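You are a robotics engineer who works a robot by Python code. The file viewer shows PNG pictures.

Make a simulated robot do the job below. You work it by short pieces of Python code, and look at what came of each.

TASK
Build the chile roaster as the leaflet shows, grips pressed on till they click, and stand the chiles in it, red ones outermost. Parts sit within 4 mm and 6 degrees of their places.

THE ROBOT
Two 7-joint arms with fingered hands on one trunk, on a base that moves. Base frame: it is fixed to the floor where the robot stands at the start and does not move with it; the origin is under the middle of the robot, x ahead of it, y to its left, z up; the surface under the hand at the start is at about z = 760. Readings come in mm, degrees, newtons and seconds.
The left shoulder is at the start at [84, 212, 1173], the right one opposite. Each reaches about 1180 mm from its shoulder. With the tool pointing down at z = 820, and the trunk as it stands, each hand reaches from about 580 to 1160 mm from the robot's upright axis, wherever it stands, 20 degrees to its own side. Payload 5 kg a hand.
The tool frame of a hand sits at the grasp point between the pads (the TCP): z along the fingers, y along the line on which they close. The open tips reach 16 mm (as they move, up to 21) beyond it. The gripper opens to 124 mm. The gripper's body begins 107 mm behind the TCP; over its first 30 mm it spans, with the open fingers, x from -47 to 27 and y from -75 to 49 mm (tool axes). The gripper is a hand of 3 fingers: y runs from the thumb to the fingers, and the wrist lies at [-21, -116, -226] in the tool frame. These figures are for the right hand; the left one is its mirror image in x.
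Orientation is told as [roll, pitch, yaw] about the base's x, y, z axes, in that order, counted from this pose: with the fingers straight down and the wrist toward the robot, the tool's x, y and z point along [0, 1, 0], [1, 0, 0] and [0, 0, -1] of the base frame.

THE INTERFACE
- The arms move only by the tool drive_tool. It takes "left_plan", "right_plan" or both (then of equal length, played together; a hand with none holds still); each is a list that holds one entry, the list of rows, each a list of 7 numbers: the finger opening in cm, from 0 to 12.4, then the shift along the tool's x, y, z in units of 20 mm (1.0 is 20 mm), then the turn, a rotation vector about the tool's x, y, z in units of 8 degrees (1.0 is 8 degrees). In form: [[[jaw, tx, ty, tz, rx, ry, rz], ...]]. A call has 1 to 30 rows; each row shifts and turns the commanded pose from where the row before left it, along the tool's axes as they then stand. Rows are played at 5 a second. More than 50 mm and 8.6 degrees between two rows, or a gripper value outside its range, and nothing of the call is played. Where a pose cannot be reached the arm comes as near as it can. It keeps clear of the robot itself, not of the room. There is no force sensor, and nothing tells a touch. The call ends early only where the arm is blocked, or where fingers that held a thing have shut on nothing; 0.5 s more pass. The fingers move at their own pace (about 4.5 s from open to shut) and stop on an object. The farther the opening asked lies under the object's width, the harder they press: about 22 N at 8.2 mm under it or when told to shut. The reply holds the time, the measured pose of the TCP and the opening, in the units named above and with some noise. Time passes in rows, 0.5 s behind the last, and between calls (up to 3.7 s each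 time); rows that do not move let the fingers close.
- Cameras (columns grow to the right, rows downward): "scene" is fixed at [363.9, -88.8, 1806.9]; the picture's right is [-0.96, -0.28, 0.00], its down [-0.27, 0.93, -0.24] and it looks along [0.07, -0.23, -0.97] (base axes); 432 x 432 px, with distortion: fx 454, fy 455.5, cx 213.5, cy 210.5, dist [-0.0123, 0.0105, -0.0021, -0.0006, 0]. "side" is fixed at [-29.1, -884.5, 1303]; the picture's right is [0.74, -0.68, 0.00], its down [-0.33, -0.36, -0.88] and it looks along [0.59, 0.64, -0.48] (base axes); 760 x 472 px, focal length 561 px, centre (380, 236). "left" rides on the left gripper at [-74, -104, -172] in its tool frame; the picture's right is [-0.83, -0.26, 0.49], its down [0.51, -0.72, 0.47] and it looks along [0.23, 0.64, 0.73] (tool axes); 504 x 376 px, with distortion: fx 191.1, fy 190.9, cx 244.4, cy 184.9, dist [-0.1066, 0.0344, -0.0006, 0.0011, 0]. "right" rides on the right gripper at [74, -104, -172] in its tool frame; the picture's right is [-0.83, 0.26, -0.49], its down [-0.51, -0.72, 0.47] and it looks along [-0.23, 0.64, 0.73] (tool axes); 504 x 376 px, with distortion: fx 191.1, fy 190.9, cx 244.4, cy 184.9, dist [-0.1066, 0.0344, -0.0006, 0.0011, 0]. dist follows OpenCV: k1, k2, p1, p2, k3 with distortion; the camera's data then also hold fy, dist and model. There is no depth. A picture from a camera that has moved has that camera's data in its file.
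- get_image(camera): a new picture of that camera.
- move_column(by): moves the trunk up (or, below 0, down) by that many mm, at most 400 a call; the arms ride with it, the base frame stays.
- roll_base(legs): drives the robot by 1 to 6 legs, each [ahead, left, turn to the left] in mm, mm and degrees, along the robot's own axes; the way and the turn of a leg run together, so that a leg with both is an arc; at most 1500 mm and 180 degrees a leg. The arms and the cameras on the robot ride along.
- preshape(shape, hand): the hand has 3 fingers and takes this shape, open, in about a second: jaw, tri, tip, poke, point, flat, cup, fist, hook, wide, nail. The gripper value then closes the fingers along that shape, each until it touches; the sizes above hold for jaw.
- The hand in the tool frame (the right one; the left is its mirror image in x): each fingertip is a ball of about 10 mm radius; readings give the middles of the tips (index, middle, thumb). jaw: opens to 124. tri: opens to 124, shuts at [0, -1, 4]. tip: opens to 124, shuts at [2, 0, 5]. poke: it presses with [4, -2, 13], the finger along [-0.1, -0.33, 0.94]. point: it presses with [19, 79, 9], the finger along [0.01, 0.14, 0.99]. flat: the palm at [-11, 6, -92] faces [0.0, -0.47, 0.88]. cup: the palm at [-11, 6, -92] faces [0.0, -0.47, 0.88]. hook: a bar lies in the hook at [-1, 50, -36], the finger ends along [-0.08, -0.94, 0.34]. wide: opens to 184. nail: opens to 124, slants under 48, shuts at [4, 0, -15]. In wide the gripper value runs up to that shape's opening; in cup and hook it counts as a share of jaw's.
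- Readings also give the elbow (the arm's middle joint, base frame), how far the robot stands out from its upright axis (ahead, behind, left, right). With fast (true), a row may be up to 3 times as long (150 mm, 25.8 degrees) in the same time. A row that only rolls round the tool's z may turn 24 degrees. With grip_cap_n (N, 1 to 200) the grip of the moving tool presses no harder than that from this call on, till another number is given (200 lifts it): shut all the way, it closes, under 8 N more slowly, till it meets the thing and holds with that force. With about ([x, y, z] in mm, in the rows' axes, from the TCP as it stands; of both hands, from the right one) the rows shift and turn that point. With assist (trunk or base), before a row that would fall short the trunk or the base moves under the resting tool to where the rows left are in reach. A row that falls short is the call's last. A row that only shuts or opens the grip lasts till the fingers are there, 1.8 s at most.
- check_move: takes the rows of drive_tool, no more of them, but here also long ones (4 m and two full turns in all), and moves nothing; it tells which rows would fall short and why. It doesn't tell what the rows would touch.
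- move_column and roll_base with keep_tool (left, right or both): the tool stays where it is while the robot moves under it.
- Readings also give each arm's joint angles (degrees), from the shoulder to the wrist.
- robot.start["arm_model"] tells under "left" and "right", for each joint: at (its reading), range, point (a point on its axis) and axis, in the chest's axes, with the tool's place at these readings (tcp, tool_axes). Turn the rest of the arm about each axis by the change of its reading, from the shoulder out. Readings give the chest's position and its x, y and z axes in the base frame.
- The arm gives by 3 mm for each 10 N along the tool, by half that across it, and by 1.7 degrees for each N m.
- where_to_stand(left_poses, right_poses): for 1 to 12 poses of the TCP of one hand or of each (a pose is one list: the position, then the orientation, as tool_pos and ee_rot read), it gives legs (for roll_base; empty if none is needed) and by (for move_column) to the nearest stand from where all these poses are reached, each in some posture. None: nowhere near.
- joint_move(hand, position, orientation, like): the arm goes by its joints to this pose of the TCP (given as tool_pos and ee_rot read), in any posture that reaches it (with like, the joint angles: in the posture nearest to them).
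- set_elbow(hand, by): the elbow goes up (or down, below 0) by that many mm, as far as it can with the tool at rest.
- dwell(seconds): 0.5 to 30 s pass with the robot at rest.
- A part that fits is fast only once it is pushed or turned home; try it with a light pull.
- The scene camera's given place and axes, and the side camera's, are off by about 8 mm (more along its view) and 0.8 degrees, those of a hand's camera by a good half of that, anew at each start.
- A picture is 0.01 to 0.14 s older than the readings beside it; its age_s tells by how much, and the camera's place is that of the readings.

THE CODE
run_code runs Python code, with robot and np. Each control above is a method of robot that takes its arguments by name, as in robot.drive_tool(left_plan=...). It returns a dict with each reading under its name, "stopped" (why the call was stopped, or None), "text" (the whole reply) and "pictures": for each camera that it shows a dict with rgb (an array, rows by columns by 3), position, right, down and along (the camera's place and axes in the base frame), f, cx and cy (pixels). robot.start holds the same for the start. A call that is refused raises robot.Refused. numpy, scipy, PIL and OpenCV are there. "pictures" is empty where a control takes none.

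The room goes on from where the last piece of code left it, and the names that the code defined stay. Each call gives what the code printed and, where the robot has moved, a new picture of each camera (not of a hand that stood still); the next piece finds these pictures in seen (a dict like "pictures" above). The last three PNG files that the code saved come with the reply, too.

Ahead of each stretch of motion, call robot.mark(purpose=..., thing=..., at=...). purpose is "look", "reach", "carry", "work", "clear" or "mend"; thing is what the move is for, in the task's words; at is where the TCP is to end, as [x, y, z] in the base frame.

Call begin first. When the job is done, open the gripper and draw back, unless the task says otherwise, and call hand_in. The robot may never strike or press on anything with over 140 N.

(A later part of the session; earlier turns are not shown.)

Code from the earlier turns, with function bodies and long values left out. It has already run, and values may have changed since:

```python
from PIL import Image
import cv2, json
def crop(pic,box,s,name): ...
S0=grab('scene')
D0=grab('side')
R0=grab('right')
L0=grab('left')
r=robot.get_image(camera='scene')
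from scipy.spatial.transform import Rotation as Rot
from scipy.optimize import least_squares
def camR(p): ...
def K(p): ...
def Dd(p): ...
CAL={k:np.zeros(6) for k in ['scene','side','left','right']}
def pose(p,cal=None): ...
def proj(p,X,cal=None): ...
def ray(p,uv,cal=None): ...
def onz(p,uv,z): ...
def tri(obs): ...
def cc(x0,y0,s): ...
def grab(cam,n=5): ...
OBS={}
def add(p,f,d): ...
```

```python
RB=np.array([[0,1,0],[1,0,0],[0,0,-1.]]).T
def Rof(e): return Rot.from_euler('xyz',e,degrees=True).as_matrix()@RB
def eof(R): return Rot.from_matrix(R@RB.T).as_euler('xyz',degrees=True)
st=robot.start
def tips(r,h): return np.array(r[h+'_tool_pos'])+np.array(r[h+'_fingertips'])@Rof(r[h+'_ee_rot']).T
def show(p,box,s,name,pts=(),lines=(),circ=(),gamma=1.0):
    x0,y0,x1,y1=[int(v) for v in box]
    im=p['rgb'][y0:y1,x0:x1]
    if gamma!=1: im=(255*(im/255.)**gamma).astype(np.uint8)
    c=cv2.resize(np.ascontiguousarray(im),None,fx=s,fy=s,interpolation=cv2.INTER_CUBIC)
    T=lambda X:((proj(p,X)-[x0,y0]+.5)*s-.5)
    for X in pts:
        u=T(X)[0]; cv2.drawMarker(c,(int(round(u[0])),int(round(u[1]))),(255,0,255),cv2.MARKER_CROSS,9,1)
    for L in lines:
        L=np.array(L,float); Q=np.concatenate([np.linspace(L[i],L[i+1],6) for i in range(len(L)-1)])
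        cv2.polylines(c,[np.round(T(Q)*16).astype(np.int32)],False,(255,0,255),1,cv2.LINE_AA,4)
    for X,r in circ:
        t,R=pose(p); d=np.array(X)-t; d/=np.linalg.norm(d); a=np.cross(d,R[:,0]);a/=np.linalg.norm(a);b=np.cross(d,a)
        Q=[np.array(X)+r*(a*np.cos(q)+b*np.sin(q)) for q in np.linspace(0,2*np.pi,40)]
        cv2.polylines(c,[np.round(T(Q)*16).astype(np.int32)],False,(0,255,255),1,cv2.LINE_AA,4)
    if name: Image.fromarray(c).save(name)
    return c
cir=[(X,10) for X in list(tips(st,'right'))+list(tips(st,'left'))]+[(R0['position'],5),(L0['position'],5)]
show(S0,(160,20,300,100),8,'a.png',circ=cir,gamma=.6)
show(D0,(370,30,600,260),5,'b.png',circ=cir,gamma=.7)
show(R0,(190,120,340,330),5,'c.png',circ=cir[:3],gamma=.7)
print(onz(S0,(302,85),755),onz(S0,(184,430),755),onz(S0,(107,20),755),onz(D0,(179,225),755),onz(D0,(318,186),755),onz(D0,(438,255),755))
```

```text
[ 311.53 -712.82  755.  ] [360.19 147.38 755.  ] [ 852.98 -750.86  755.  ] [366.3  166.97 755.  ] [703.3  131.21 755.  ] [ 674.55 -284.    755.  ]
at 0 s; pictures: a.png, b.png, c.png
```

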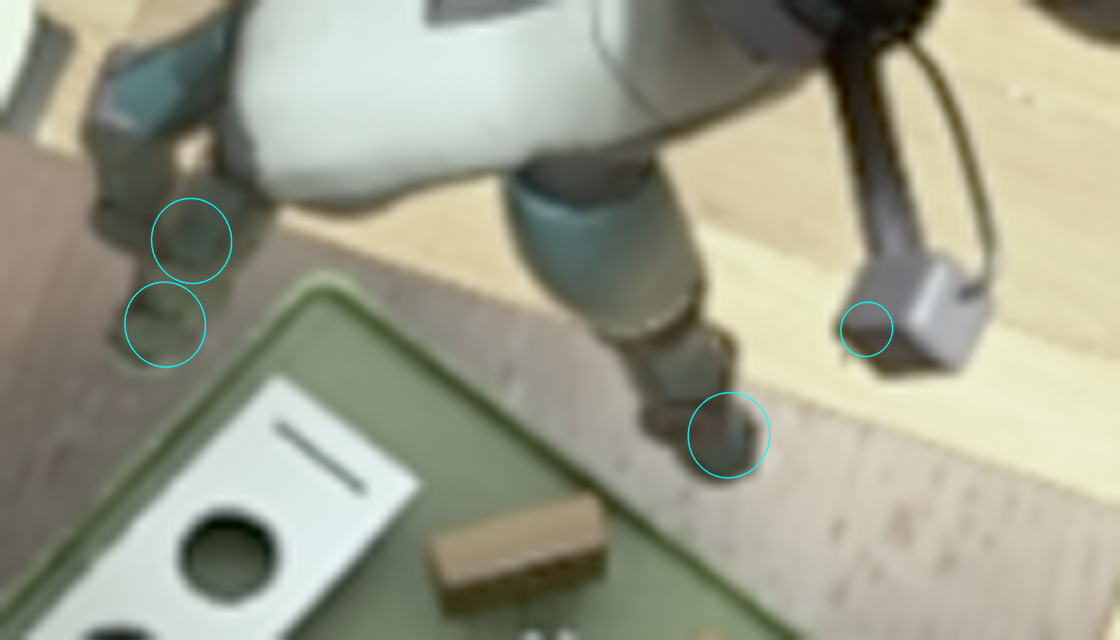

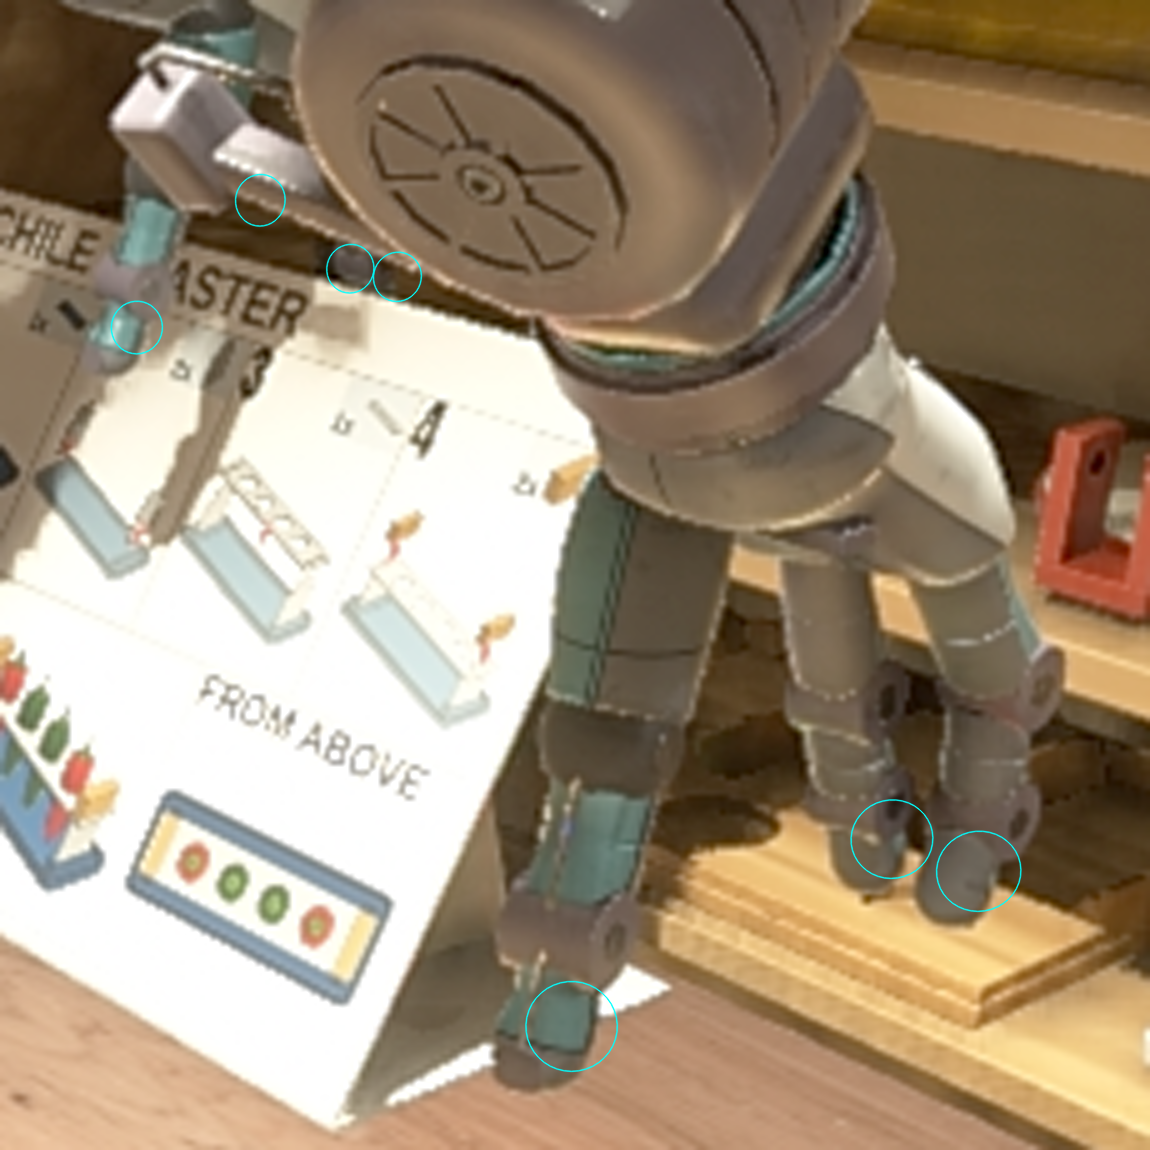

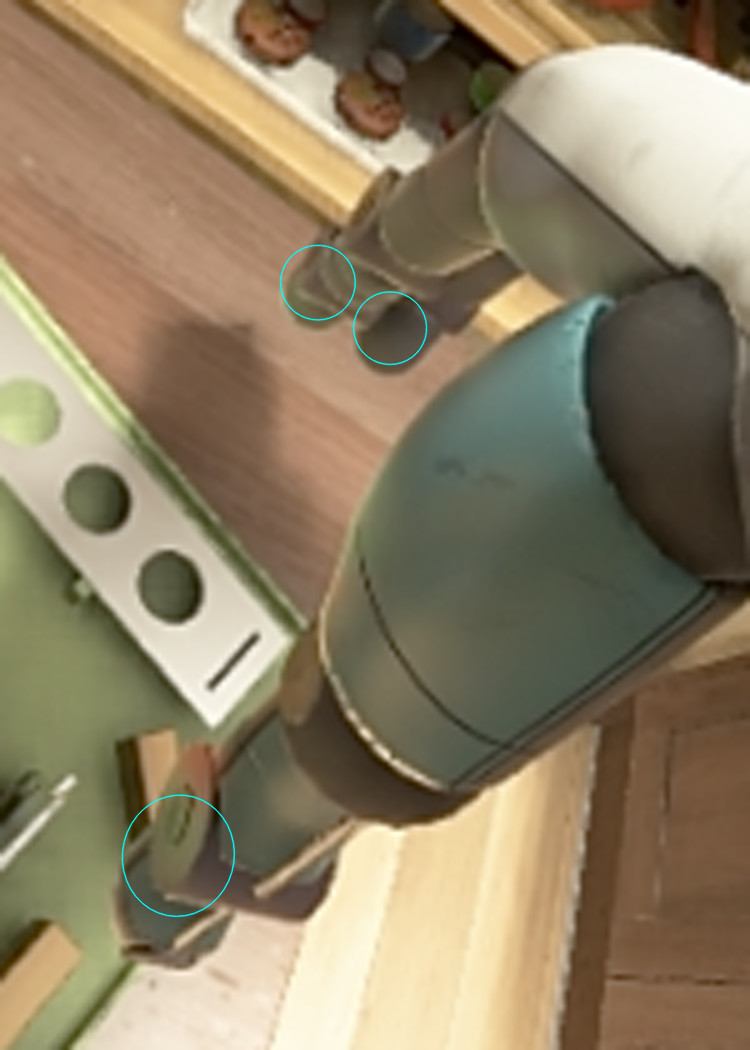

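```python
CTRL=[]
tr=tips(st,'right');tl=tips(st,'left')
f=cc(370,30,5); CTRL+=[(D0,f(547,1038),tr[2],2.0),(D0,f(868,852),tr[0],1.5),(D0,f(955,885),tr[1],1.5),(D0,f(115,343),tl[2],1.5)]
f=cc(160,20,8); CTRL+=[(S0,f(720,440),tr[2],1.0),(S0,f(153,332),tr[0],1.0)]
f=cc(190,120,5); CTRL+=[(R0,f(317,289),tr[0],2.0),(R0,f(390,336),tr[1],2.0)]
LEVEL=[['rA','rB','rC','rD','h1','h2','h3','h4','s1','s2'],['g1a','g1b','g1c','g1d','g2a','g2b','g2c','g2d'],['p1a','p1b','p2a','p2b'],['st1','st2','st3','st4'],['k1a','k1b']]
PTS={}
SIG={}
def BA(verbose=True):
    global CAL
    names=[k for k in OBS if len(OBS[k])>1]; cams=list(CAL)
    x0=np.concatenate([np.concatenate([CAL[c] for c in cams])]+[tri(OBS[k]) for k in names])
    pri={'scene':[5,5,9,.5,.5,.5],'side':[5,5,9,.5,.5,.5],'left':[3,3,4,.3,.3,.3],'right':[3,3,4,.3,.3,.3]}
    byp={}
    for i,k in enumerate(names):
        for p,uv in OBS[k]: byp.setdefault(id(p),[p,[],[],[]]); e=byp[id(p)]; e[1].append(i); e[2].append(uv); e[3].append(SIG.get(k,.35))
    def un(x): return {c:x[6*i:6*i+6] for i,c in enumerate(cams)}, x[24:].reshape(-1,3)
    def res(x):
        cal,X=un(x); r=[cal[c]/pri[c] for c in cams]
        for p,ii,uv,sg in byp.values(): r.append(((proj(p,X[ii],cal)-uv)/np.array(sg)[:,None]).ravel())
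        for p,uv,Q,s in CTRL: r.append((proj(p,Q,cal)[0]-uv)/s)
        for L in LEVEL:
            z=np.array([X[names.index(k),2] for k in L if k in names])
            if len(z)>1: r.append((z-z.mean())/.5)
        return np.concatenate(r)
    s=least_squares(res,x0,loss='soft_l1',f_scale=2)
    cal,X=un(s.x); CAL.update(cal)
    C=np.sqrt(np.diag(np.linalg.inv(s.jac.T@s.jac)))
    for i,c in enumerate(cams): print(c,CAL[c],'+-',C[6*i:6*i+6])
    for i,k in enumerate(names):
        PTS[k]=X[i]
        if verbose is True or (verbose and any(k.startswith(v) for v in verbose)): print(k,X[i],C[24+3*i:27+3*i].round(1),' '.join(str((proj(p,X[i])[0]-uv).round(1)) for p,uv in OBS[k]))
SIG.update(k1a=1,k1b=1,p1a=.7,p1b=.7,p2a=.7,p2b=.7)
BA()
```

```text
scene [-1.06 -2.12 -1.85 -0.06  0.17  0.45] +- [3.97 3.8  5.98 0.22 0.23 0.19]
side [ 1.5   1.44 -1.16  0.32  0.35 -0.3 ] +- [2.79 2.63 4.5  0.17 0.19 0.22]
left [-0.  0.  0. -0.  0.  0.] +- [3.  3.  4.  0.3 0.3 0.3]
right [-0.69 -2.06  5.68  0.16  0.06 -0.03] +- [1.61 1.73 1.89 0.24 0.22 0.19]
rA [ 640.39 -404.02  778.92] [2.1 1.6 2.4] [-0.  -0.1] [-0.  -0.2] [0.  0.2]
rB [ 692.21 -427.13  778.91] [2.3 1.6 2.4] [-0.1 -0.7] [-0.  -0.1] [-0.6  0. ]
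rC [ 527.58 -650.75  779.01] [1.7 1.3 2.4] [-0.1  0.4] [ 0.2 -0.2] [-0.1  0.4]
rD [ 580.87 -674.16  779.04] [1.9 1.4 2.4] [0.2 0.3] [ 0.2 -0.1]
h1 [ 642.1  -467.86  779.02] [2.  1.3 2.4] [0.1 0.1] [ 0. -0.] [ 0.1 -0.1]
h2 [ 620.6  -515.12  779.06] [1.9 1.2 2.4] [0.1 0.4] [ 0.1 -0.1] [0.2 0.1]
h3 [ 599.43 -562.64  779.07] [1.8 1.2 2.4] [0.  0.2] [-0.  0.] [ 0.2 -0. ]
h4 [ 578.18 -610.39  779.07] [1.8 1.2 2.4] [-0.1  0.2] [ 0. -0.] [0.2 0.1]
s1 [ 660.61 -427.14  779.31] [2.2 1.5 2.4] [-0.2  0.3] [-0.   0.1] [0.2 0.2]
s2 [ 559.67 -650.73  779.1 ] [1.7 1.3 2.4] [0.1 0.3] [-0.   0.1] [ 0.3 -0.2]
g1a [ 386.94 -588.28  783.93] [1.6 1.3 2.3] [0. 0.] [0.  0.1] [-0.1 -0.1]
g1b [ 380.29 -604.07  783.6 ] [1.6 1.3 2.3] [-0.1  0.2] [ 0.1 -0.1] [0.1 0.2]
g1c [ 428.93 -625.36  784.02] [1.5 1.3 2.3] [-0.  -0.4] [-0.2  0.3] [-0.1 -0.3]
g1d [ 435.48 -609.37  783.82] [1.5 1.2 2.3] [ 0.2 -0.3] [-0.1  0.1] [-0.1 -0.4]
g2a [ 464.73 -644.61  783.63] [1.7 1.3 2.3] [0.4 0.4] [ 0.2 -0.2]
g2b [ 474.62 -658.98  783.68] [1.7 1.4 2.3] [ 0.1 -0. ] [ 0. -0.]
g2c [ 520.07 -630.3   783.73] [1.7 1.3 2.3] [-0.3 -0.7] [-0.3  0.1]
g2d [ 510.29 -616.45  783.56] [1.7 1.3 2.3] [-0.  -0.4] [-0.2 -0.1]
p1a [ 434.52 -566.5   841.17] [1.8 1.5 2. ] [0.8 0.8] [ 0.5 -0.3]
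p1b [ 464.79 -581.2   841.24] [1.8 1.4 2. ] [-0.1 -0.1] [-0.1  0.1]
p2a [ 452.08 -526.9   841.21] [1.8 1.5 2. ] [0.6 0.8] [ 0.5 -0.2]
p2b [ 482.91 -540.53  841.3 ] [1.8 1.4 2. ] [-0.2  0.1] [0.  0.2]
st1 [ 607.8  -382.07  780.37] [2.  1.7 2.4] [ 0.  -0.1] [-0.1 -0.1]
st2 [ 587.84 -427.86  780.41] [1.8 1.4 2.4] [-0.1 -0.1] [-0.  0.] [-0.1  0. ]
st3 [ 567.1  -473.53  780.49] [1.7 1.3 2.4] [-0.2 -0.4] [-0.2  0.2] [-0.1 -0.1]
st4 [ 546.4  -519.94  780.44] [1.7 1.2 2.4] [-0.2 -0.7] [-0.2  0.1] [-0.2 -0. ]
k1a [ 520.74 -132.74  776.49] [2.7 3.6 3.3] [0.1 0.5] [0.4 0.4]
k1b [ 575.72 -148.05  776.39] [2.9 3.5 3.3] [ 0.2 -0.1] [ 0.  -0.5]
knot [ 610.59 -183.84  755.59] [2.4 2.8 2.9] [0.1 0.1] [ 0.1 -0. ]
at 0 s; pictures: none, as the robot has not moved
```

```python
AM=st['arm_model']
last=dict(st)
def chest(r=None):
    r=r or last
    M=np.array(r['chest axes']).T; u,s,vt=np.linalg.svd(M); return np.array(r['chest position']),u@vt
def FK(h,q,ch=None,full=False):
    m=AM[h];R=np.eye(3);t=np.zeros(3);pts=[];axs=[]
    for i in range(7):
        a=np.array(m['axis'][i]);a=a/np.linalg.norm(a);p=np.array(m['point'][i])
        pts.append(R@p+t);axs.append(R@a)
        Ri=cv2.Rodrigues(a*np.radians(q[i]-m['at'][i]))[0]
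        t=t+R@(p-Ri@p);R=R@Ri
    cp,cR=ch or chest()
    P=cp+cR@(R@np.array(m['tcp'])+t);T=cR@R@np.array(m['tool_axes']).T
    if full: return P,T,cp+np.array(pts)@cR.T,np.array(axs)@cR.T
    return P,T
def IK(h,P,T,q0,ch=None,w=0.01):
    rg=np.array(AM[h]['range'])
    def res(q):
        p,R=FK(h,q,ch); return np.concatenate([p-P,300*Rot.from_matrix(R@T.T).as_rotvec(),w*(q-q0)])
    s=least_squares(res,np.clip(q0,rg[:,0]+1,rg[:,1]-1),bounds=(rg[:,0],rg[:,1]),max_nfev=60)
    return s.x,np.linalg.norm(s.fun[:6])
print(FK('right',st['right_joint angles'],full=True)[:3])
print(FK('left',st['left_joint angles'],full=True)[:3])
poses={'p1':[450,-574,825,0,0,66],'p2':[467,-534,825,0,0,66],'k1':[548,-140,830,0,0,76],'k2':[608,98,830,0,0,76],
'rack':[610,-539,780,0,0,-24],'rack2':[578,-21,830,0,0,-14],'g1':[408,-607,780,0,0,66],'g2':[492,-638,780,0,0,122],'g2b':[492,-638,780,0,0,-58],'gk1':[548,-140,850,0,0,76]}
for k,p in poses.items():
    r=robot.where_to_stand(right_poses=[p]); print(k,r['text'])
print(robot.where_to_stand(right_poses=list(poses.values())))
```

```text
(array([ 497.36, -563.18, 1006.49]), array([[-0.,  1.,  0.],
       [ 1.,  0., -0.],
       [-0.,  0., -1.]]), array([[  83.72, -129.6 , 1173.09],
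       [  83.72, -213.3 , 1173.09],
       [  79.7 , -292.16, 1292.95],
       [  96.84, -496.67, 1560.03],
       [ 198.1 , -543.87, 1466.31],
       [ 381.39, -584.41, 1231.96],
       [ 414.57, -584.34, 1188.02]]))
(array([ 808.99, -102.42, 1016.37]), array([[-0.,  1.,  0.],
       [ 1.,  0., -0.],
       [-0.,  0., -1.]]), array([[  83.72,  126.3 , 1173.09],
       [  83.72,  210.1 , 1173.09],
       [ 203.66,  205.4 , 1094.4 ],
       [ 498.96,  173.69,  935.64],
       [ 582.17,   90.25, 1021.5 ],
       [ 693.13,  -81.06, 1241.77],
       [ 726.22,  -81.06, 1197.88]]))
p1 legs: []
by: 0.0
p2 legs: []
by: 0.0
k1 legs: []
by: 0.0
k2 legs: []
by: 100.0
rack legs: []
by: 0.0
rack2 legs: []
by: 0.0
g1 legs: []
by: 0.0
g2 legs: []
by: 0.0
g2b legs: []
by: 0.0
gk1 legs: []
by: 0.0
{'stopped': None, 'text': 'legs: [[0.0, 0.0, 15.0]]\nby: 0.0', 'legs': [[0.0, 0.0, 15.0]], 'by': 0.0, 'pictures': {}}
at 0 s; pictures: scene, side
```

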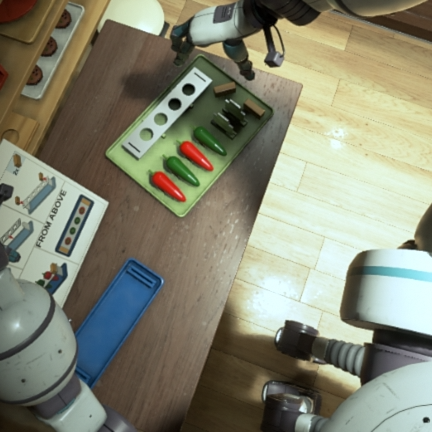

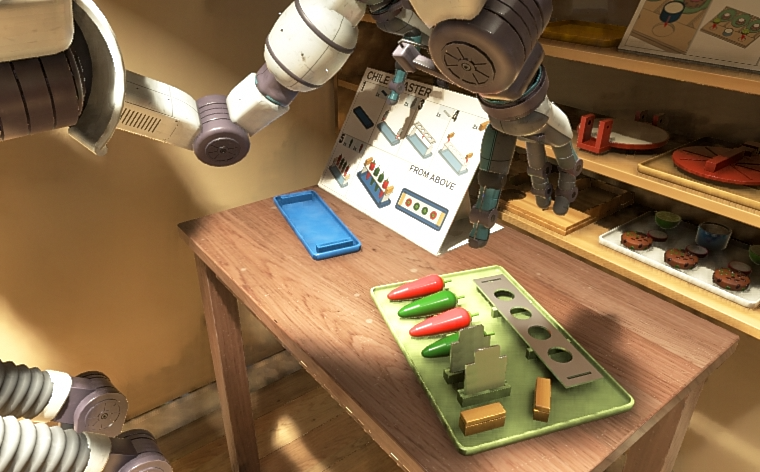

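```python
import time
def IKs(h,P,T,q0,ch=None,ez=None,it=60):
    rg=np.array(AM[h]['range']);q=np.array(q0,float)
    for i in range(it):
        p,R,pts,ax=FK(h,q,ch,True)
        e=np.concatenate([P-p,300*cv2.Rodrigues(T@R.T)[0].ravel()])
        J=np.concatenate([np.cross(ax,p-pts).T,300*ax.T])
        if ez is not None:
            Je=np.cross(ax,pts[3]-pts)[:,2];Je[3:]=0
            J=np.vstack([J,Je*.3]);e=np.append(e,.3*(ez-pts[3][2]))
        if np.linalg.norm(e)<.3: break
        dq=np.degrees(np.linalg.solve(J.T@J+25*np.eye(7),J.T@e))
        dq*=min(1,20/np.abs(dq).max()); q=np.clip(q+dq,rg[:,0],rg[:,1])
    return q,np.linalg.norm(e),pts
def margin(h,q):
    rg=np.array(AM[h]['range']);return np.minimum(q-rg[:,0],rg[:,1]-q).min()
rng=np.random.default_rng(0)
def scan(h,p,ch=None,ezs=(950,1100,1250,1400,1550)):
    P=np.array(p[:3],float);T=Rof(p[3:]) if len(p)==6 else p[3]
    rg=np.array(AM[h]['range'])
    for ez in ezs:
        sol=[]
        for i in range(10):
            q,e,pts=IKs(h,P,T,rng.uniform(rg[:,0],rg[:,1])*.7,ch,ez,40)
            if e<1 and not any(np.abs(q-s).max()<5 for s in sol):
                sol.append(q);print('   ',q.round(0),'m',round(margin(h,q)),'elb',pts[3].round(0))
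t0=time.time()
for k in ['p1','k1','k2','rack','rack2','g2','g2b']:
    print(k);scan('right',poses[k])
print(time.time()-t0)
```

```text
p1
    [  3.  57.  40. 109. -81.  90. 115.] m 25 elb [  -5. -629.  950.]
    [  3.  57.  40. 109.  99. -90. -65.] m 25 elb [  -5. -629.  950.]
    [ 148.  108. -124.  109.  114.  -70.  -71.] m 22 elb [ -18. -676. 1100.]
    [ 148.  108. -124.  109.  -66.   69.  109.] m 22 elb [ -18. -677. 1100.]
    [-32.  72.  56. 109. -66.  70. 109.] m 34 elb [ -18. -677. 1100.]
    [-32.  72.  56. 109. 114. -70. -71.] m 34 elb [ -18. -676. 1100.]
    [ 76. 105. -70. 109. -44.  52.  95.] m 35 elb [  27. -683. 1250.]
    [133.   8. 114. 109.  87. 100.   0.] m 15 elb [ 547. -313. 1250.]
    [ 21. 122. -40. 109.   0.  41.  58.] m 25 elb [ 156. -630. 1400.]
k1
    [ 67.  55. -41. 127.  80. -71. -21.] m 17 elb [ 272. -594.  950.]
    [  67.   55.  -41.  127. -100.   71.  159.] m 13 elb [ 272. -594.  950.]
    [103.  65. -85. 127. -93.  50. 162.] m 10 elb [ 307. -631. 1100.]
    [103.  65. -85. 127.  87. -50. -18.] m 17 elb [ 307. -632. 1100.]
    [ 143.   58. -132.  127.   97.  -28.  -19.] m 15 elb [ 348. -606. 1250.]
    [ 143.   58. -132.  127.  -83.   28.  161.] m 11 elb [ 348. -606. 1250.]
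    [-37. 122.  48. 127.  97. -28. -19.] m 17 elb [ 348. -606. 1250.]
k2
    [ 89.  30. -66. 114.  67. -69.  -2.] m 30 elb [ 453. -424.  950.]
    [112.  34. -94. 114.  75. -48.   6.] m 30 elb [ 496. -448. 1100.]
    [ 134.   28. -120.  114.   82.  -27.   13.] m 27 elb [ 515. -408. 1250.]
    [ 154.   10. -145.  114.  -61.    0.  172.] m 0 elb [ 501. -280. 1400.]
    [ 154.   10. -145.  114. -142.   -0. -107.] m 2 elb [ 501. -279. 1400.]
    [ 154.   10. -145.  114. -164.   -0.  -84.] m 0 elb [ 501. -280. 1400.]
rack
    [ 92. -21.  82. 118. -29. -85. -67.] m 2 elb [484. -72. 950.]
    [ 20.  62.   9. 118.  37. -73.  47.] m 26 elb [  75. -638.  950.]
    [ 16.  82.  -1. 118.  41. -59.  65.] m 26 elb [ 100. -687. 1100.]
    [114. -20. 104. 118. 143.  73.  94.] m 3 elb [ 539.  -81. 1100.]
    [ 133.  -12.  124.  118.  -41.  -59. -105.] m 11 elb [ 553. -146. 1250.]
    [ 154.    9.  145.  118.  -36.  -38. -138.] m 2 elb [ 495. -309. 1400.]
rack2
    [  88.   33.  -74.  132.   28. -112.   93.] m 3 elb [ 441. -443.  950.]
    [  88.   33.  -74.  132. -152.  112.  -87.] m 3 elb [ 441. -443.  950.]
    [ 112.   34.  -98.  132.   41. -100.  111.] m 12 elb [ 493. -453. 1100.]
    [ 134.   28. -120.  132.   49.  -84.  126.] m 12 elb [ 515. -408. 1250.]
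    [ 154.   12. -140.  132.   54.  -64.  143.] m 7 elb [ 500. -290. 1400.]
g2
    [  50.   82.  -30.   85.  114.  -99. -124.] m 16 elb [ 140. -684. 1100.]
    [ 50.  82. -30.  85. -66.  99.  57.] m 16 elb [ 141. -684. 1100.]
    [ -12.  106.    7.   85.  138.  -80. -137.] m 26 elb [ 206. -671. 1250.]
    [134.  14. 124.  85.  53.  88. -25.] m 23 elb [ 535. -357. 1250.]
g2b
    [ 93. -16.  89. 123. -36. -74. -49.] m 7 elb [ 498. -120.  950.]
    [ -1.  57.  30. 123.  28. -87.  70.] m 21 elb [ -21. -625.  950.]
    [  -1.   57.   30.  123. -152.   87. -110.] m 12 elb [ -21. -625.  950.]
    [-31.  74.  45. 123.  36. -75.  89.] m 21 elb [  -1. -680. 1100.]
    [114. -13. 107. 123. -39. -61. -68.] m 10 elb [ 552. -141. 1100.]
    [ 149.  106. -135.  123.   36.  -75.   89.] m 12 elb [  -1. -680. 1100.]
    [ 57. 103. -58. 123.  39. -61. 108.] m 21 elb [  69. -687. 1250.]
    [133.  -4. 123. 123. -36. -47. -90.] m 19 elb [ 557. -211. 1250.]
    [  57.  103.  -58.  123. -141.   61.  -72.] m 21 elb [  68. -687. 1249.]
    [  7. 125. -30. 123.  33. -43. 139.] m 21 elb [ 221. -613. 1400.]
2.533590078353882
at 0 s; pictures: none, as the robot has not moved
```

```python
print('wall',onz(D0,(140,432),0),onz(D0,(215,403),0),onz(D0,(290,372),0))
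print('leaflet',tri([(D0,cc(310,55,5)(287,63)),(L0,(138,263))]),tri([(S0,(3,139)),(L0,cc(130,100,4)(1112,25))]),tri([(S0,(108.5,202.5)),(L0,cc(130,100,4)(1292,770)),(D0,cc(310,55,5)(640,1003))]))
def spheres(h,P,T,op=124):
    m=1 if h=='right' else -1;o=op/2+10
    L=[([9,o,4],12),([-16,o,5],12),([0,-o,2],12),([-3,o*.7+25,-45],28),([0,-o*.7-18,-45],18),([-5,40,-100],35),([-5,-40,-100],35),([-10,-20,-140],55),([-21,-70,-180],55),([-21,-116,-226],60),([78,-112,-182],25)]
    return np.array([P+T@(np.array(a)*[m,1,1]) for a,r in L]),np.array([r for a,r in L])
k1=np.array([548,-140,776.]);k2=np.array([613,97,776.])
def chileR(az,a):
    f=np.array([np.cos(np.radians(az)),np.sin(np.radians(az)),0]);y=np.array([-f[1],f[0],0]);z=f*np.cos(np.radians(a))+np.array([0,0,-1])*np.sin(np.radians(a));return np.array([np.cross(y,z),y,z]).T
RS=[spheres('right',k+[0,0,z],Rof([0,0,75]),40) for k in (k1,k2) for z in (45,120)]+[spheres('right',(k1+k2)/2+[0,0,z],Rof([0,0,-15]),90) for z in (50,120)]+[spheres('right',k1+(k2-k1)*u+[0,0,z],chileR(30,25),60) for u in (.2,.8) for z in (70,160)]
RC=np.concatenate([a for a,b in RS]);RR=np.concatenate([b for a,b in RS])
def mount(p,r,h):
    T=Rof(r[h+'_ee_rot']);return T.T@(p['position']-np.array(r[h+'_tool_pos'])),T.T@camR(p)
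MT={h:mount(st['pictures'][h],st,h) for h in ('left','right')};print(MT)
def virt(h,P,T):
    p=dict(R0 if h=='right' else L0);a,b=MT[h];p['position']=P+T@a;M=T@b;p['right'],p['down'],p['along']=M.T;return p
ax=(k2-k1)/np.linalg.norm(k2-k1)
best=[]
for i in range(30000):
    P=rng.uniform([380,50,800],[600,330,950]);e=rng.uniform([-40,-50,-60],[40,10,20]);T=Rof(e)
    c,r=spheres('left',P,T)
    if (c[:,2]-r).min()<795: continue
    cl=(np.linalg.norm(c[:,None]-RC[None],axis=2)-r[:,None]-RR[None]).min()
    if cl<45: continue
    p=virt('left',P,T);uv=proj(p,[k1,k2,k1+[0,0,75],k2+[0,0,75],k1+ax,k2+ax])
    if uv[:,0].min()<305 or uv[:,0].max()>480 or uv[:,1].min()<25 or uv[:,1].max()>350: continue
    best.append((min(np.linalg.norm(uv[4]-uv[0]),np.linalg.norm(uv[5]-uv[1])),P,e,cl,p['position'],uv[:4].ravel()))
best.sort(key=lambda b:-b[0])
for b in best[:12]:
    print(round(b[0],2),b[1].round(),b[2].round(),round(b[3]),b[4].round(),b[5].round());q,e,pts=IKs('left',b[1],Rof(b[2]),st['left_joint angles']);print('     ',q.round(),round(e,1),pts[3].round())
```

```text
wall [257.88 449.13   0.  ] [477.15 405.4    0.  ] [731.27 363.85   0.  ]
leaflet [ 818.72   59.28 1033.02] [ 820.72 -293.58 1033.3 ] [ 678.24 -287.81  761.6 ]
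{'left': (array([ -72.6, -104.7, -171.4]), array([[-0.83,  0.51,  0.23],
       [-0.26, -0.72,  0.64],
       [ 0.49,  0.47,  0.73]])), 'right': (array([  72.4, -104.8, -171.6]), array([[-0.83, -0.51, -0.23],
       [ 0.26, -0.72,  0.64],
       [-0.49,  0.47,  0.73]]))}
0.62 [530. 241. 919.] [ 29. -45. -43.] 47 [317. 239. 925.] [472.  84. 365. 207. 429.  57. 329. 178.]
      [ -6.  59.   9. 144. -20. -27.  50.] 75.1 [-35. 624. 962.]
0.6 [551. 289. 875.] [ 30. -47. -48.] 72 [338. 302. 875.] [458.  54. 363. 171. 416.  31. 326. 143.]
      [ -8.  53.  14. 139.  -8.  -8.  37.] 0.0 [-67. 598. 935.]
0.6 [515. 237. 862.] [ 15. -48. -30.] 54 [302. 227. 883.] [462.  97. 336. 199. 428.  62. 307. 166.]
      [ -7.  51.   4. 144. -28. -23.  58.] 27.5 [-76. 584. 918.]
0.6 [584. 265. 862.] [-21. -44. -14.] 62 [385. 309. 924.] [480. 183. 348. 229. 473. 140. 338. 185.]
      [  4.  57.   8. 131.  58.  -9.  10.] 0.1 [ -5. 615. 931.]
0.6 [580. 266. 931.] [ 10. -37. -34.] 47 [377. 282. 993.] [479. 112. 370. 210. 458.  74. 345. 176.]
      [ 12.  54.  14. 142.  45. -37.   8.] 0.0 [ 26. 604. 906.]
0.59 [553. 247. 917.] [ -4. -48. -24.] 47 [345. 275. 956.] [476. 175. 352. 245. 456. 136. 332. 206.]
      [ -0.  52.  15. 142.  35. -17.  21.] 0.0 [-37. 594. 913.]
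0.59 [570. 298. 855.] [ 10. -41. -34.] 80 [363. 316. 906.] [467.  74. 356. 169. 443.  36. 329. 133.]
      [ -3.  59.  14. 136.  32. -15.  16.] 0.0 [-25. 625. 958.]
0.59 [514. 258. 934.] [ 34. -41. -44.] 64 [300. 249. 943.] [462.  65. 368. 191. 419.  42. 333. 167.]
      [-18.  64.  20. 144. -21. -31.  51.] 126.6 [ -44.  646. 1019.]
0.58 [553. 258. 856.] [  5. -38. -31.] 46 [350. 277. 921.] [439. 101. 331. 187. 420.  63. 307. 151.]
      [  1.  56.  10. 140.  31. -24.  18.] 0.1 [-19. 611. 931.]
0.57 [569. 260. 868.] [-11.   5. -18.] 48 [ 475.  252. 1059.] [439. 100. 317. 161. 475.  51. 317. 129.]
      [  44.   31.    5.  131.   52. -105.   14.] 0.0 [205. 458. 781.]
0.57 [565. 284. 872.] [  5. -24. -30.] 62 [382. 291. 981.] [441.  76. 337. 166. 433.  32. 318. 132.]
      [ 15.  51.  13. 140.  51. -52.   3.] 0.2 [ 32. 586. 879.]
0.56 [476. 212. 917.] [ 30. -45. -36.] 47 [265. 182. 921.] [457.  96. 347. 212. 415.  69. 315. 187.]
      [  2.  85. -21. 144. -52. -61.  81.] 174.1 [  86.  686. 1109.]
at 0 s; pictures: none, as the robot has not moved
```

```python
show(D0,(0,0,400,472),2.5,'a.png',gamma=.7,lines=[[[0,400,0],[800,400,0]],[[0,300,0],[800,300,0]],[[0,500,0],[800,500,0]]])
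show(L0,(0,0,504,376),2.5,'b.png',gamma=.5)
show(S0,(0,0,432,432),2.5,'c.png',gamma=.8)
```

```text
at 0 s; pictures: a.png, b.png, c.png
```

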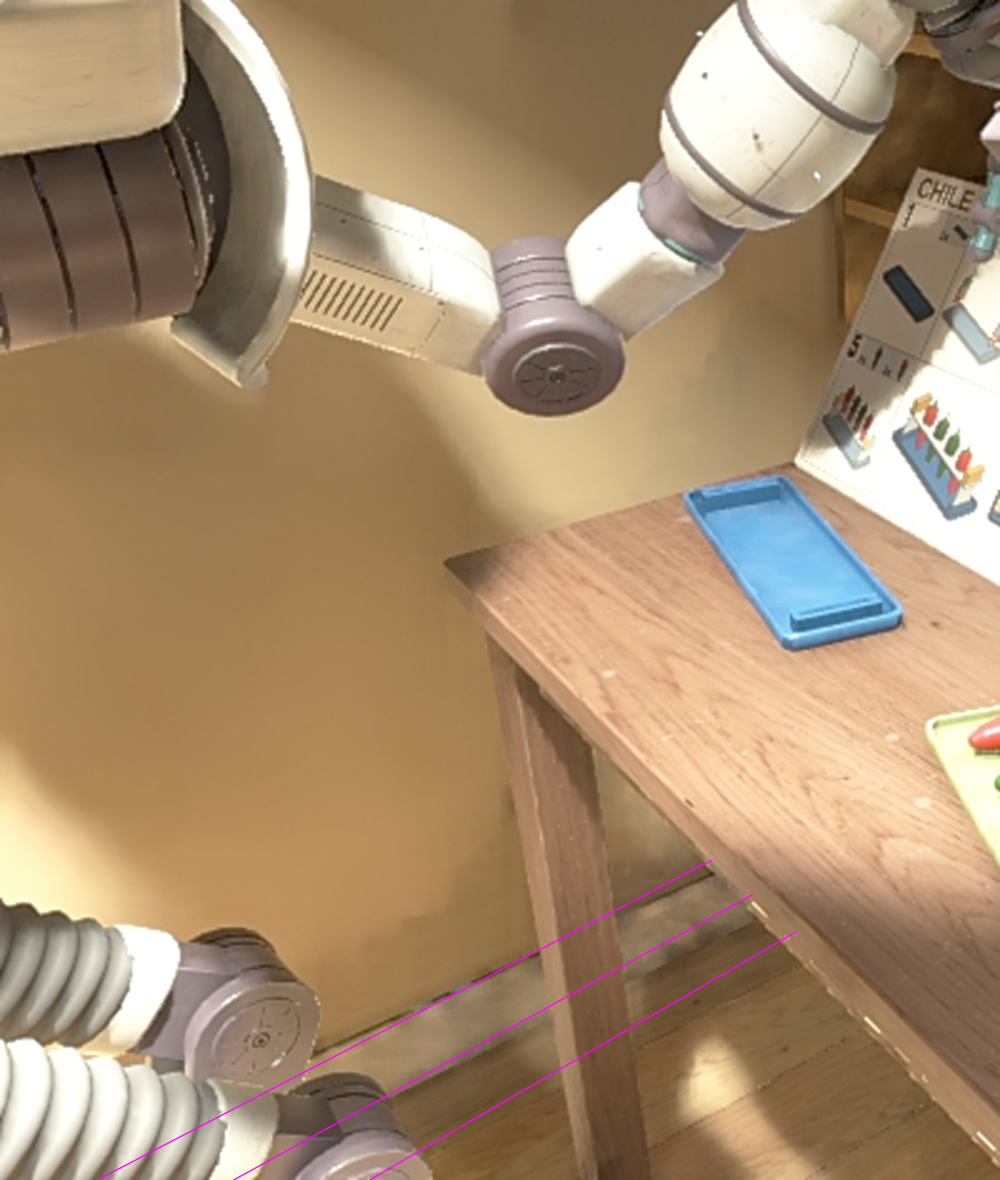

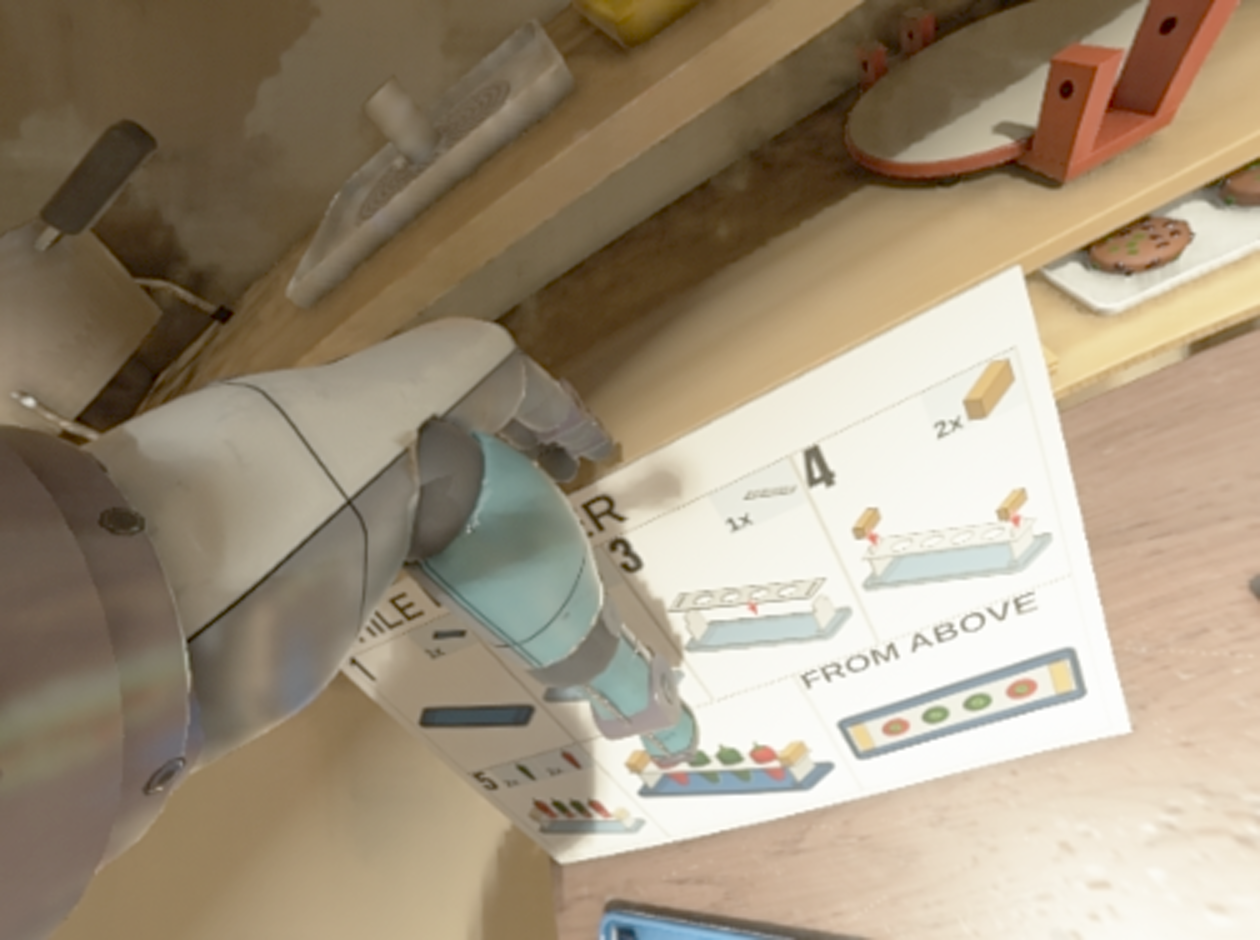

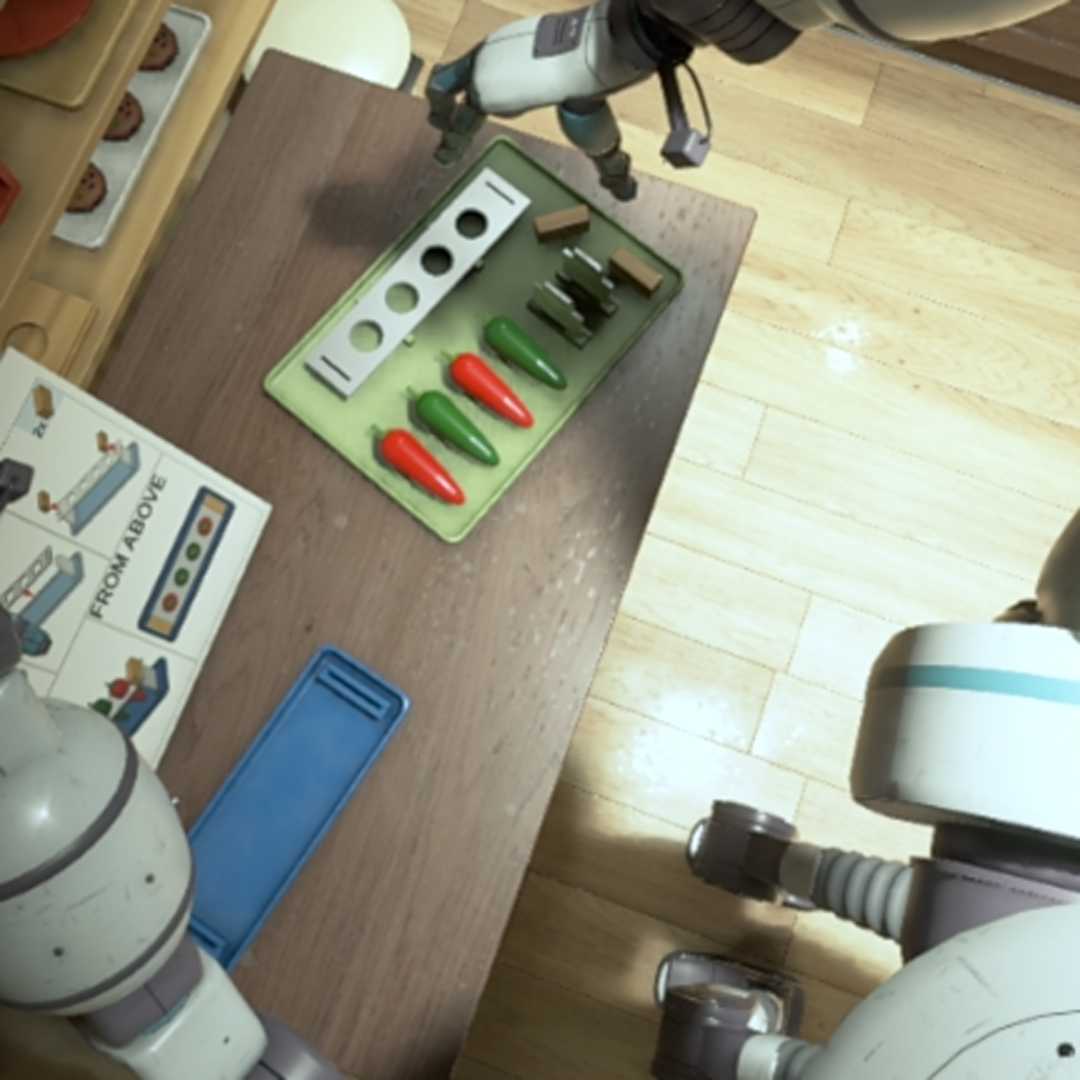

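```python
from scipy.spatial.transform import Slerp
from scipy.interpolate import PchipInterpolator
CMD={h:[np.array(st[h+'_tool_pos']),Rof(st[h+'_ee_rot']),124.] for h in ('left','right')}
def toR(e): 
    e=np.array(e,float); return Rof(e) if e.ndim==1 else e
def path(h,wps,v=40,w=7.5,start=None,blend=40,ease=True):
    """wps: (pos, orient or None, opening mm or None). corners are rounded."""
    P0,T0,o0=start or CMD[h]
    Ps=[np.array(P0,float)];Ts=[T0];Os=[o0]
    for p,e,o in wps:
        Ps.append(np.array(p,float));Ts.append(Ts[-1] if e is None else toR(e));Os.append(Os[-1] if o is None else o)
    vs=v if isinstance(v,(list,tuple)) else [v]*len(wps)
    d=[max(np.linalg.norm(Ps[i+1]-Ps[i])/vs[i],np.degrees(Rot.from_matrix(Ts[i].T@Ts[i+1]).magnitude())/w,1e-3) for i in range(len(wps))]
    s=np.concatenate([[0],np.cumsum(d)]);sl=Slerp(s,Rot.from_matrix(Ts));Ps=np.array(Ps)
    n=int(np.ceil(s[-1]-1e-6)); 
    if ease and n>=3: wt=np.array([.5]+[1]*(n-1)+[.5])
    else: wt=np.ones(max(n,1))
    u=np.cumsum(wt)/wt.sum()*s[-1];out=[]
    for x in u:
        x=min(x,s[-1]);b=min(x,s[-1]-x,blend/40.)
        xs=np.clip(np.linspace(x-b,x+b,9),0,s[-1])
        out.append((np.array([np.interp(xs,s,Ps[:,k]).mean() for k in range(3)]),sl(xs).mean().as_matrix(),float(np.interp(x,s,Os))))
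    return out
def rows(h,pth,start=None):
    P,T,o=start or CMD[h];R=[]
    for p,t,o in pth:
        R.append([o/10]+list(T.T@(p-P)/20)+list(np.degrees(Rot.from_matrix(T.T@t).as_rotvec())/8));P,T=p,t
    return [[[float(x) for x in r] for r in R]]
def rep(r,hs=('right',)):
    for k,v in r.items():
        if k not in('pictures','text'): last[k]=v
    print('t',r.get('time_s'),'stopped:',r['stopped'],'chest',r.get('chest position'))
    for h in hs: print(h,r[h+'_tool_pos'],r[h+'_ee_rot'],'open',r[h+'_opening'],'q',r[h+'_joint angles'],'elb',r[h+'_elbow'],'tips',r[h+'_fingertips'],'| err',np.array(r[h+'_tool_pos'])-CMD[h][0])
def go(h,wps,v=40,w=7.5,blend=40,ease=True,hold=0,**kw):
    pth=path(h,wps,v,w,blend=blend,ease=ease);pth+=[pth[-1]]*hold
    r=robot.drive_tool(**{h+'_plan':rows(h,pth)},**kw)
    CMD[h]=list(pth[-1]);rep(r,(h,))
    if r['stopped']: print(r['text'])
    return r
def chk(h,wps,v=40,w=7.5,**kw):
    pth=path(h,wps,v,w,**kw);r=robot.check_move(**{h+'_plan':rows(h,pth)});print(len(pth),'rows:',r['text']);return r
r=chk('left',[([797,-101,1075],[0,-5,0],None),([720,-60,1110],[0,-25,-5],None)])
print(r)
best=[]
for i in range(30000):
    P=rng.uniform([480,150,800],[660,300,980]);e=rng.uniform([-40,-65,-60],[40,-10,0]);T=Rof(e)
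    c,r=spheres('left',P,T)
    if (c[:,2]-r).min()<790 or (c[:,1]+r+.11*c[:,0]).max()>415: continue
    cl=(np.linalg.norm(c[:,None]-RC[None],axis=2)-r[:,None]-RR[None]).min()
    if cl<35: continue
    p=virt('left',P,T);uv=proj(p,[k1,k2,k1+[0,0,75],k2+[0,0,75],k1+ax,k2+ax])
    if uv[:,0].min()<300 or uv[:,0].max()>485 or uv[:,1].min()<25 or uv[:,1].max()>350: continue
    best.append((min(np.linalg.norm(uv[4]-uv[0]),np.linalg.norm(uv[5]-uv[1])),P,e,cl,p['position'],uv[:4].ravel()))
best.sort(key=lambda b:-b[0])
for b in best[:12]:
    print(round(b[0],2),b[1].round(),b[2].round(),round(b[3]),b[4].round(),b[5].round());q,e,pts=IKs('left',b[1],Rof(b[2]),[30,10,0,135,0,-60,0]);print('     ',q.round(),round(e,1),pts[3].round())
```

```text
6 rows: every row is in reach
left fingertips at the last pose, as now bent (base frame): [[785.0, -74.0, 1136.0], [787.0, -49.0, 1135.0], [655.0, -53.0, 1078.0]]
{'stopped': None, 'text': 'every row is in reach\nleft fingertips at the last pose, as now bent (base frame): [[785.0, -74.0, 1136.0], [787.0, -49.0, 1135.0], [655.0, -53.0, 1078.0]]', 'every row is in reach': '', 'left fingertips at the last pose, as now bent (base frame)': [[785.0, -74.0, 1136.0], [787.0, -49.0, 1135.0], [655.0, -53.0, 1078.0]], 'pictures': {}}
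0.67 [513. 194. 871.] [ 39. -55. -43.] 38 [305. 162. 835.] [480.  64. 344. 215. 416.  42. 304. 184.]
      [ -4.  17.   0. 144.  -1. -11.  -7.] 19.2 [-153.  353.  781.]
0.66 [508. 183. 924.] [ 28. -63. -48.] 37 [299. 198. 883.] [477. 171. 350. 277. 430. 139. 316. 238.]
      [ -3.  33.   4. 144.  25.  -3.  -7.] 28.1 [-117.  471.  824.]
0.63 [508. 188. 933.] [ 13. -61. -35.] 47 [296. 204. 914.] [474. 193. 342. 282. 435. 156. 314. 242.]
      [ -3.  33.   8. 144.  34. -10.  -7.] 54.4 [-113.  472.  823.]
0.63 [513. 210. 902.] [ 35. -52. -48.] 50 [300. 210. 880.] [455. 103. 351. 225. 409.  78. 314. 195.]
      [ -4.  31.   7. 144.  19. -15. -10.] 54.9 [-123.  459.  819.]
0.62 [511. 206. 871.] [ 11. -55. -26.] 44 [298. 193. 874.] [475. 133. 332. 228. 437.  95. 304. 191.]
      [ -4.  24.   6. 144.  23. -16.  -4.] 26.0 [-139.  411.  799.]
0.62 [499. 219. 872.] [ 32. -54. -40.] 60 [288. 196. 851.] [467.  81. 345. 207. 417.  56. 309. 178.]
      [ -7.  23.   6. 144.  10. -12.  -7.] 38.9 [-164.  402.  810.]
0.62 [510. 202. 929.] [ -5. -60. -19.] 50 [297. 215. 927.] [482. 214. 336. 281. 450. 172. 315. 240.]
      [ -3.  31.  11. 144.  41. -13.  -4.] 46.0 [-117.  462.  818.]
0.61 [531. 230. 923.] [ 32. -42. -46.] 37 [317. 231. 931.] [452.  83. 359. 207. 410.  58. 323. 181.]
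      [  3.  35.  12. 144.  29. -33. -12.] 89.3 [-70. 489. 814.]
0.61 [486. 240. 868.] [ 37. -53. -41.] 81 [276. 210. 841.] [468.  59. 351. 192. 415.  39. 315. 165.]
      [-11.  22.   8. 144.   8.  -8.  -7.] 37.2 [-188.  397.  825.]
0.61 [507. 225. 898.] [ 22. -54. -37.] 61 [293. 222. 890.] [472. 124. 350. 228. 431.  93. 319. 195.]
      [ -6.  30.  11. 144.  27. -14.  -7.] 48.0 [-136.  458.  827.]
0.6 [510. 248. 961.] [ 36. -41. -44.] 58 [297. 232. 964.] [484.  67. 382. 201. 435.  45. 345. 177.]
      [ -1.  32.  18. 144.  26. -38. -10.] 171.7 [-101.  477.  819.]
0.59 [516. 226. 914.] [ 20. -33. -27.] 36 [314. 187. 971.] [474.  72. 344. 193. 443.  33. 314. 166.]
      [ 11.  23.   8. 144.  19. -63.  -5.] 154.2 [-35. 404. 751.]
at 0 s; pictures: scene, side
```

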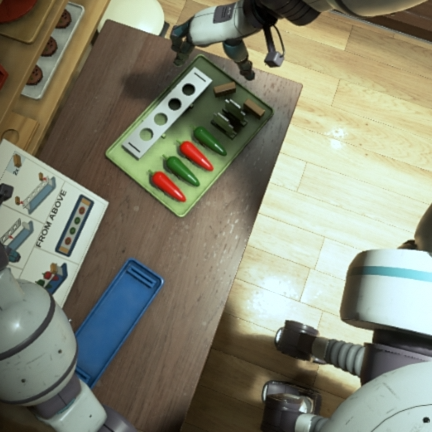

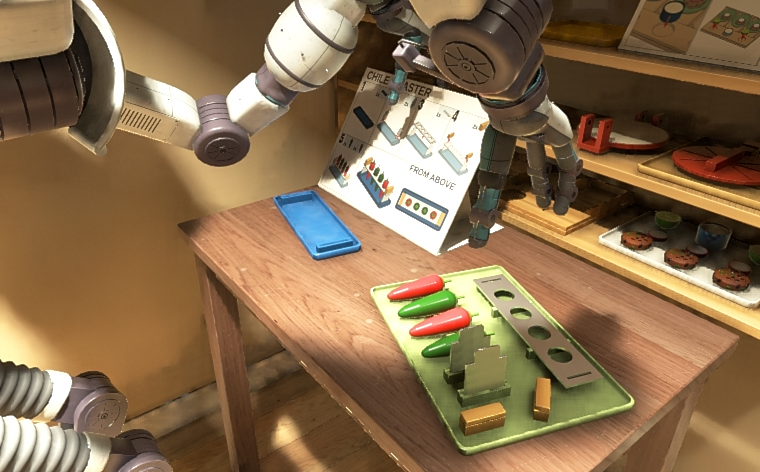

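```python
def line3(pa,la,pb,lb):
    t,d1=ray(pb,lb[0]);_,d2=ray(pb,lb[1]);n=np.cross(d1,d2);out=[]
    for uv in la:
        o,d=ray(pa,uv);out.append(o+d*((t-o)@n)/(d@n))
    return np.array(out)
f=cc(0,0,2.5)
print('upper shelf lower edge',line3(L0,[f(440,300),f(850,5)],D0,[(545,55),(758,90)]))
print('mid shelf lower edge',line3(L0,[f(1030,272),f(1255,155)],D0,[(590,178),(758,226)]))
print('leaflet top',line3(L0,[f(580,490),f(1020,266)],D0,[cc(310,55,5)(287,63),cc(310,55,5)(830,210)]))
show(D0,(480,0,760,360),3,'a.png',gamma=.7)
allp=list(poses.values())
allp=[p for k,p in poses.items() if k!='g2']+[[600,60,850]+list(eof(chileR(30,22))),[560,-100,850]+list(eof(chileR(30,22))),[515,-505,780]+list(eof(chileR(-24,112)))]
print(robot.where_to_stand(right_poses=[[float(x) for x in p] for p in allp])['text'])
for p in allp[-3:]: print(np.round(p),robot.where_to_stand(right_poses=[[float(x) for x in p]])['text']);scan('right',p)
for p in ([613,97,830,0,0,75],[613,97,880,0,0,75],[613,97,930,0,0,75]): print(robot.where_to_stand(right_poses=[p])['text'])
```

```text
upper shelf lower edge [[ 925.73  -93.33 1101.39]
 [ 902.09 -291.36 1107.25]]
mid shelf lower edge [[ 905.18 -392.27  905.02]
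 [ 892.96 -492.12  912.68]]
leaflet top [[ 843.48 -102.86 1024.01]
 [ 822.76 -297.77 1027.51]]
legs: []
by: 100.0
[600.  60. 850. -68.   0. 120.] legs: []
by: 100.0
    [ 78.  50. -73. 129.  45. -21. -63.] m 15 elb [ 333. -557.  950.]
    [ 111.   49. -111.  129.  -22.  -15.   16.] m 15 elb [ 414. -553. 1100.]
    [ 111.   49. -111.  129.  158.   15. -164.] m 6 elb [ 414. -553. 1100.]
    [ 137.   35. -142.  129.  -57.  -32.   65.] m 5 elb [ 481. -471. 1250.]
    [ 137.   35. -142.  129.  123.   32. -115.] m 5 elb [ 481. -471. 1250.]
[ 560. -100.  850.  -68.    0.  120.] legs: []
by: 0.0
    [ 41.  64. -33. 134. -86.  26.  63.] m 10 elb [ 150. -633.  950.]
    [  41.   64.  -33.  134.   94.  -26. -117.] m 10 elb [ 150. -633.  950.]
    [ 98.  74. -98. 134. -30.   5.  15.] m 10 elb [ 235. -663. 1101.]
    [  97.   74.  -98.  134.  147.   -5. -162.] m 10 elb [ 234. -663. 1100.]
    [-34. 122.  25. 134. -96. -24.  89.] m 10 elb [ 337. -613. 1250.]
[ 515. -505.  780.   22.    0.   66.] legs: []
by: 0.0
    [ 32.  62.   4.  94. -75.  95. 128.] m 20 elb [ 121. -636.  950.]
    [ 32.  62.   4.  94. 105. -95. -52.] m 20 elb [ 121. -636.  950.]
    [ 49.  82. -33.  94. 125. -75. -62.] m 39 elb [ 137. -684. 1100.]
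    [ 49.  82. -33.  94. -55.  75. 118.] m 40 elb [ 138. -684. 1100.]
    [-13. 107.   8.  94. -27.  59.  99.] m 40 elb [ 211. -669. 1250.]
    [134.   7. 127.  94.  74.  94.  29.] m 20 elb [ 549. -301. 1250.]
legs: []
by: 100.0
legs: []
by: 100.0
legs: []
by: 100.0
at 0 s; pictures: scene, side, a.png
```

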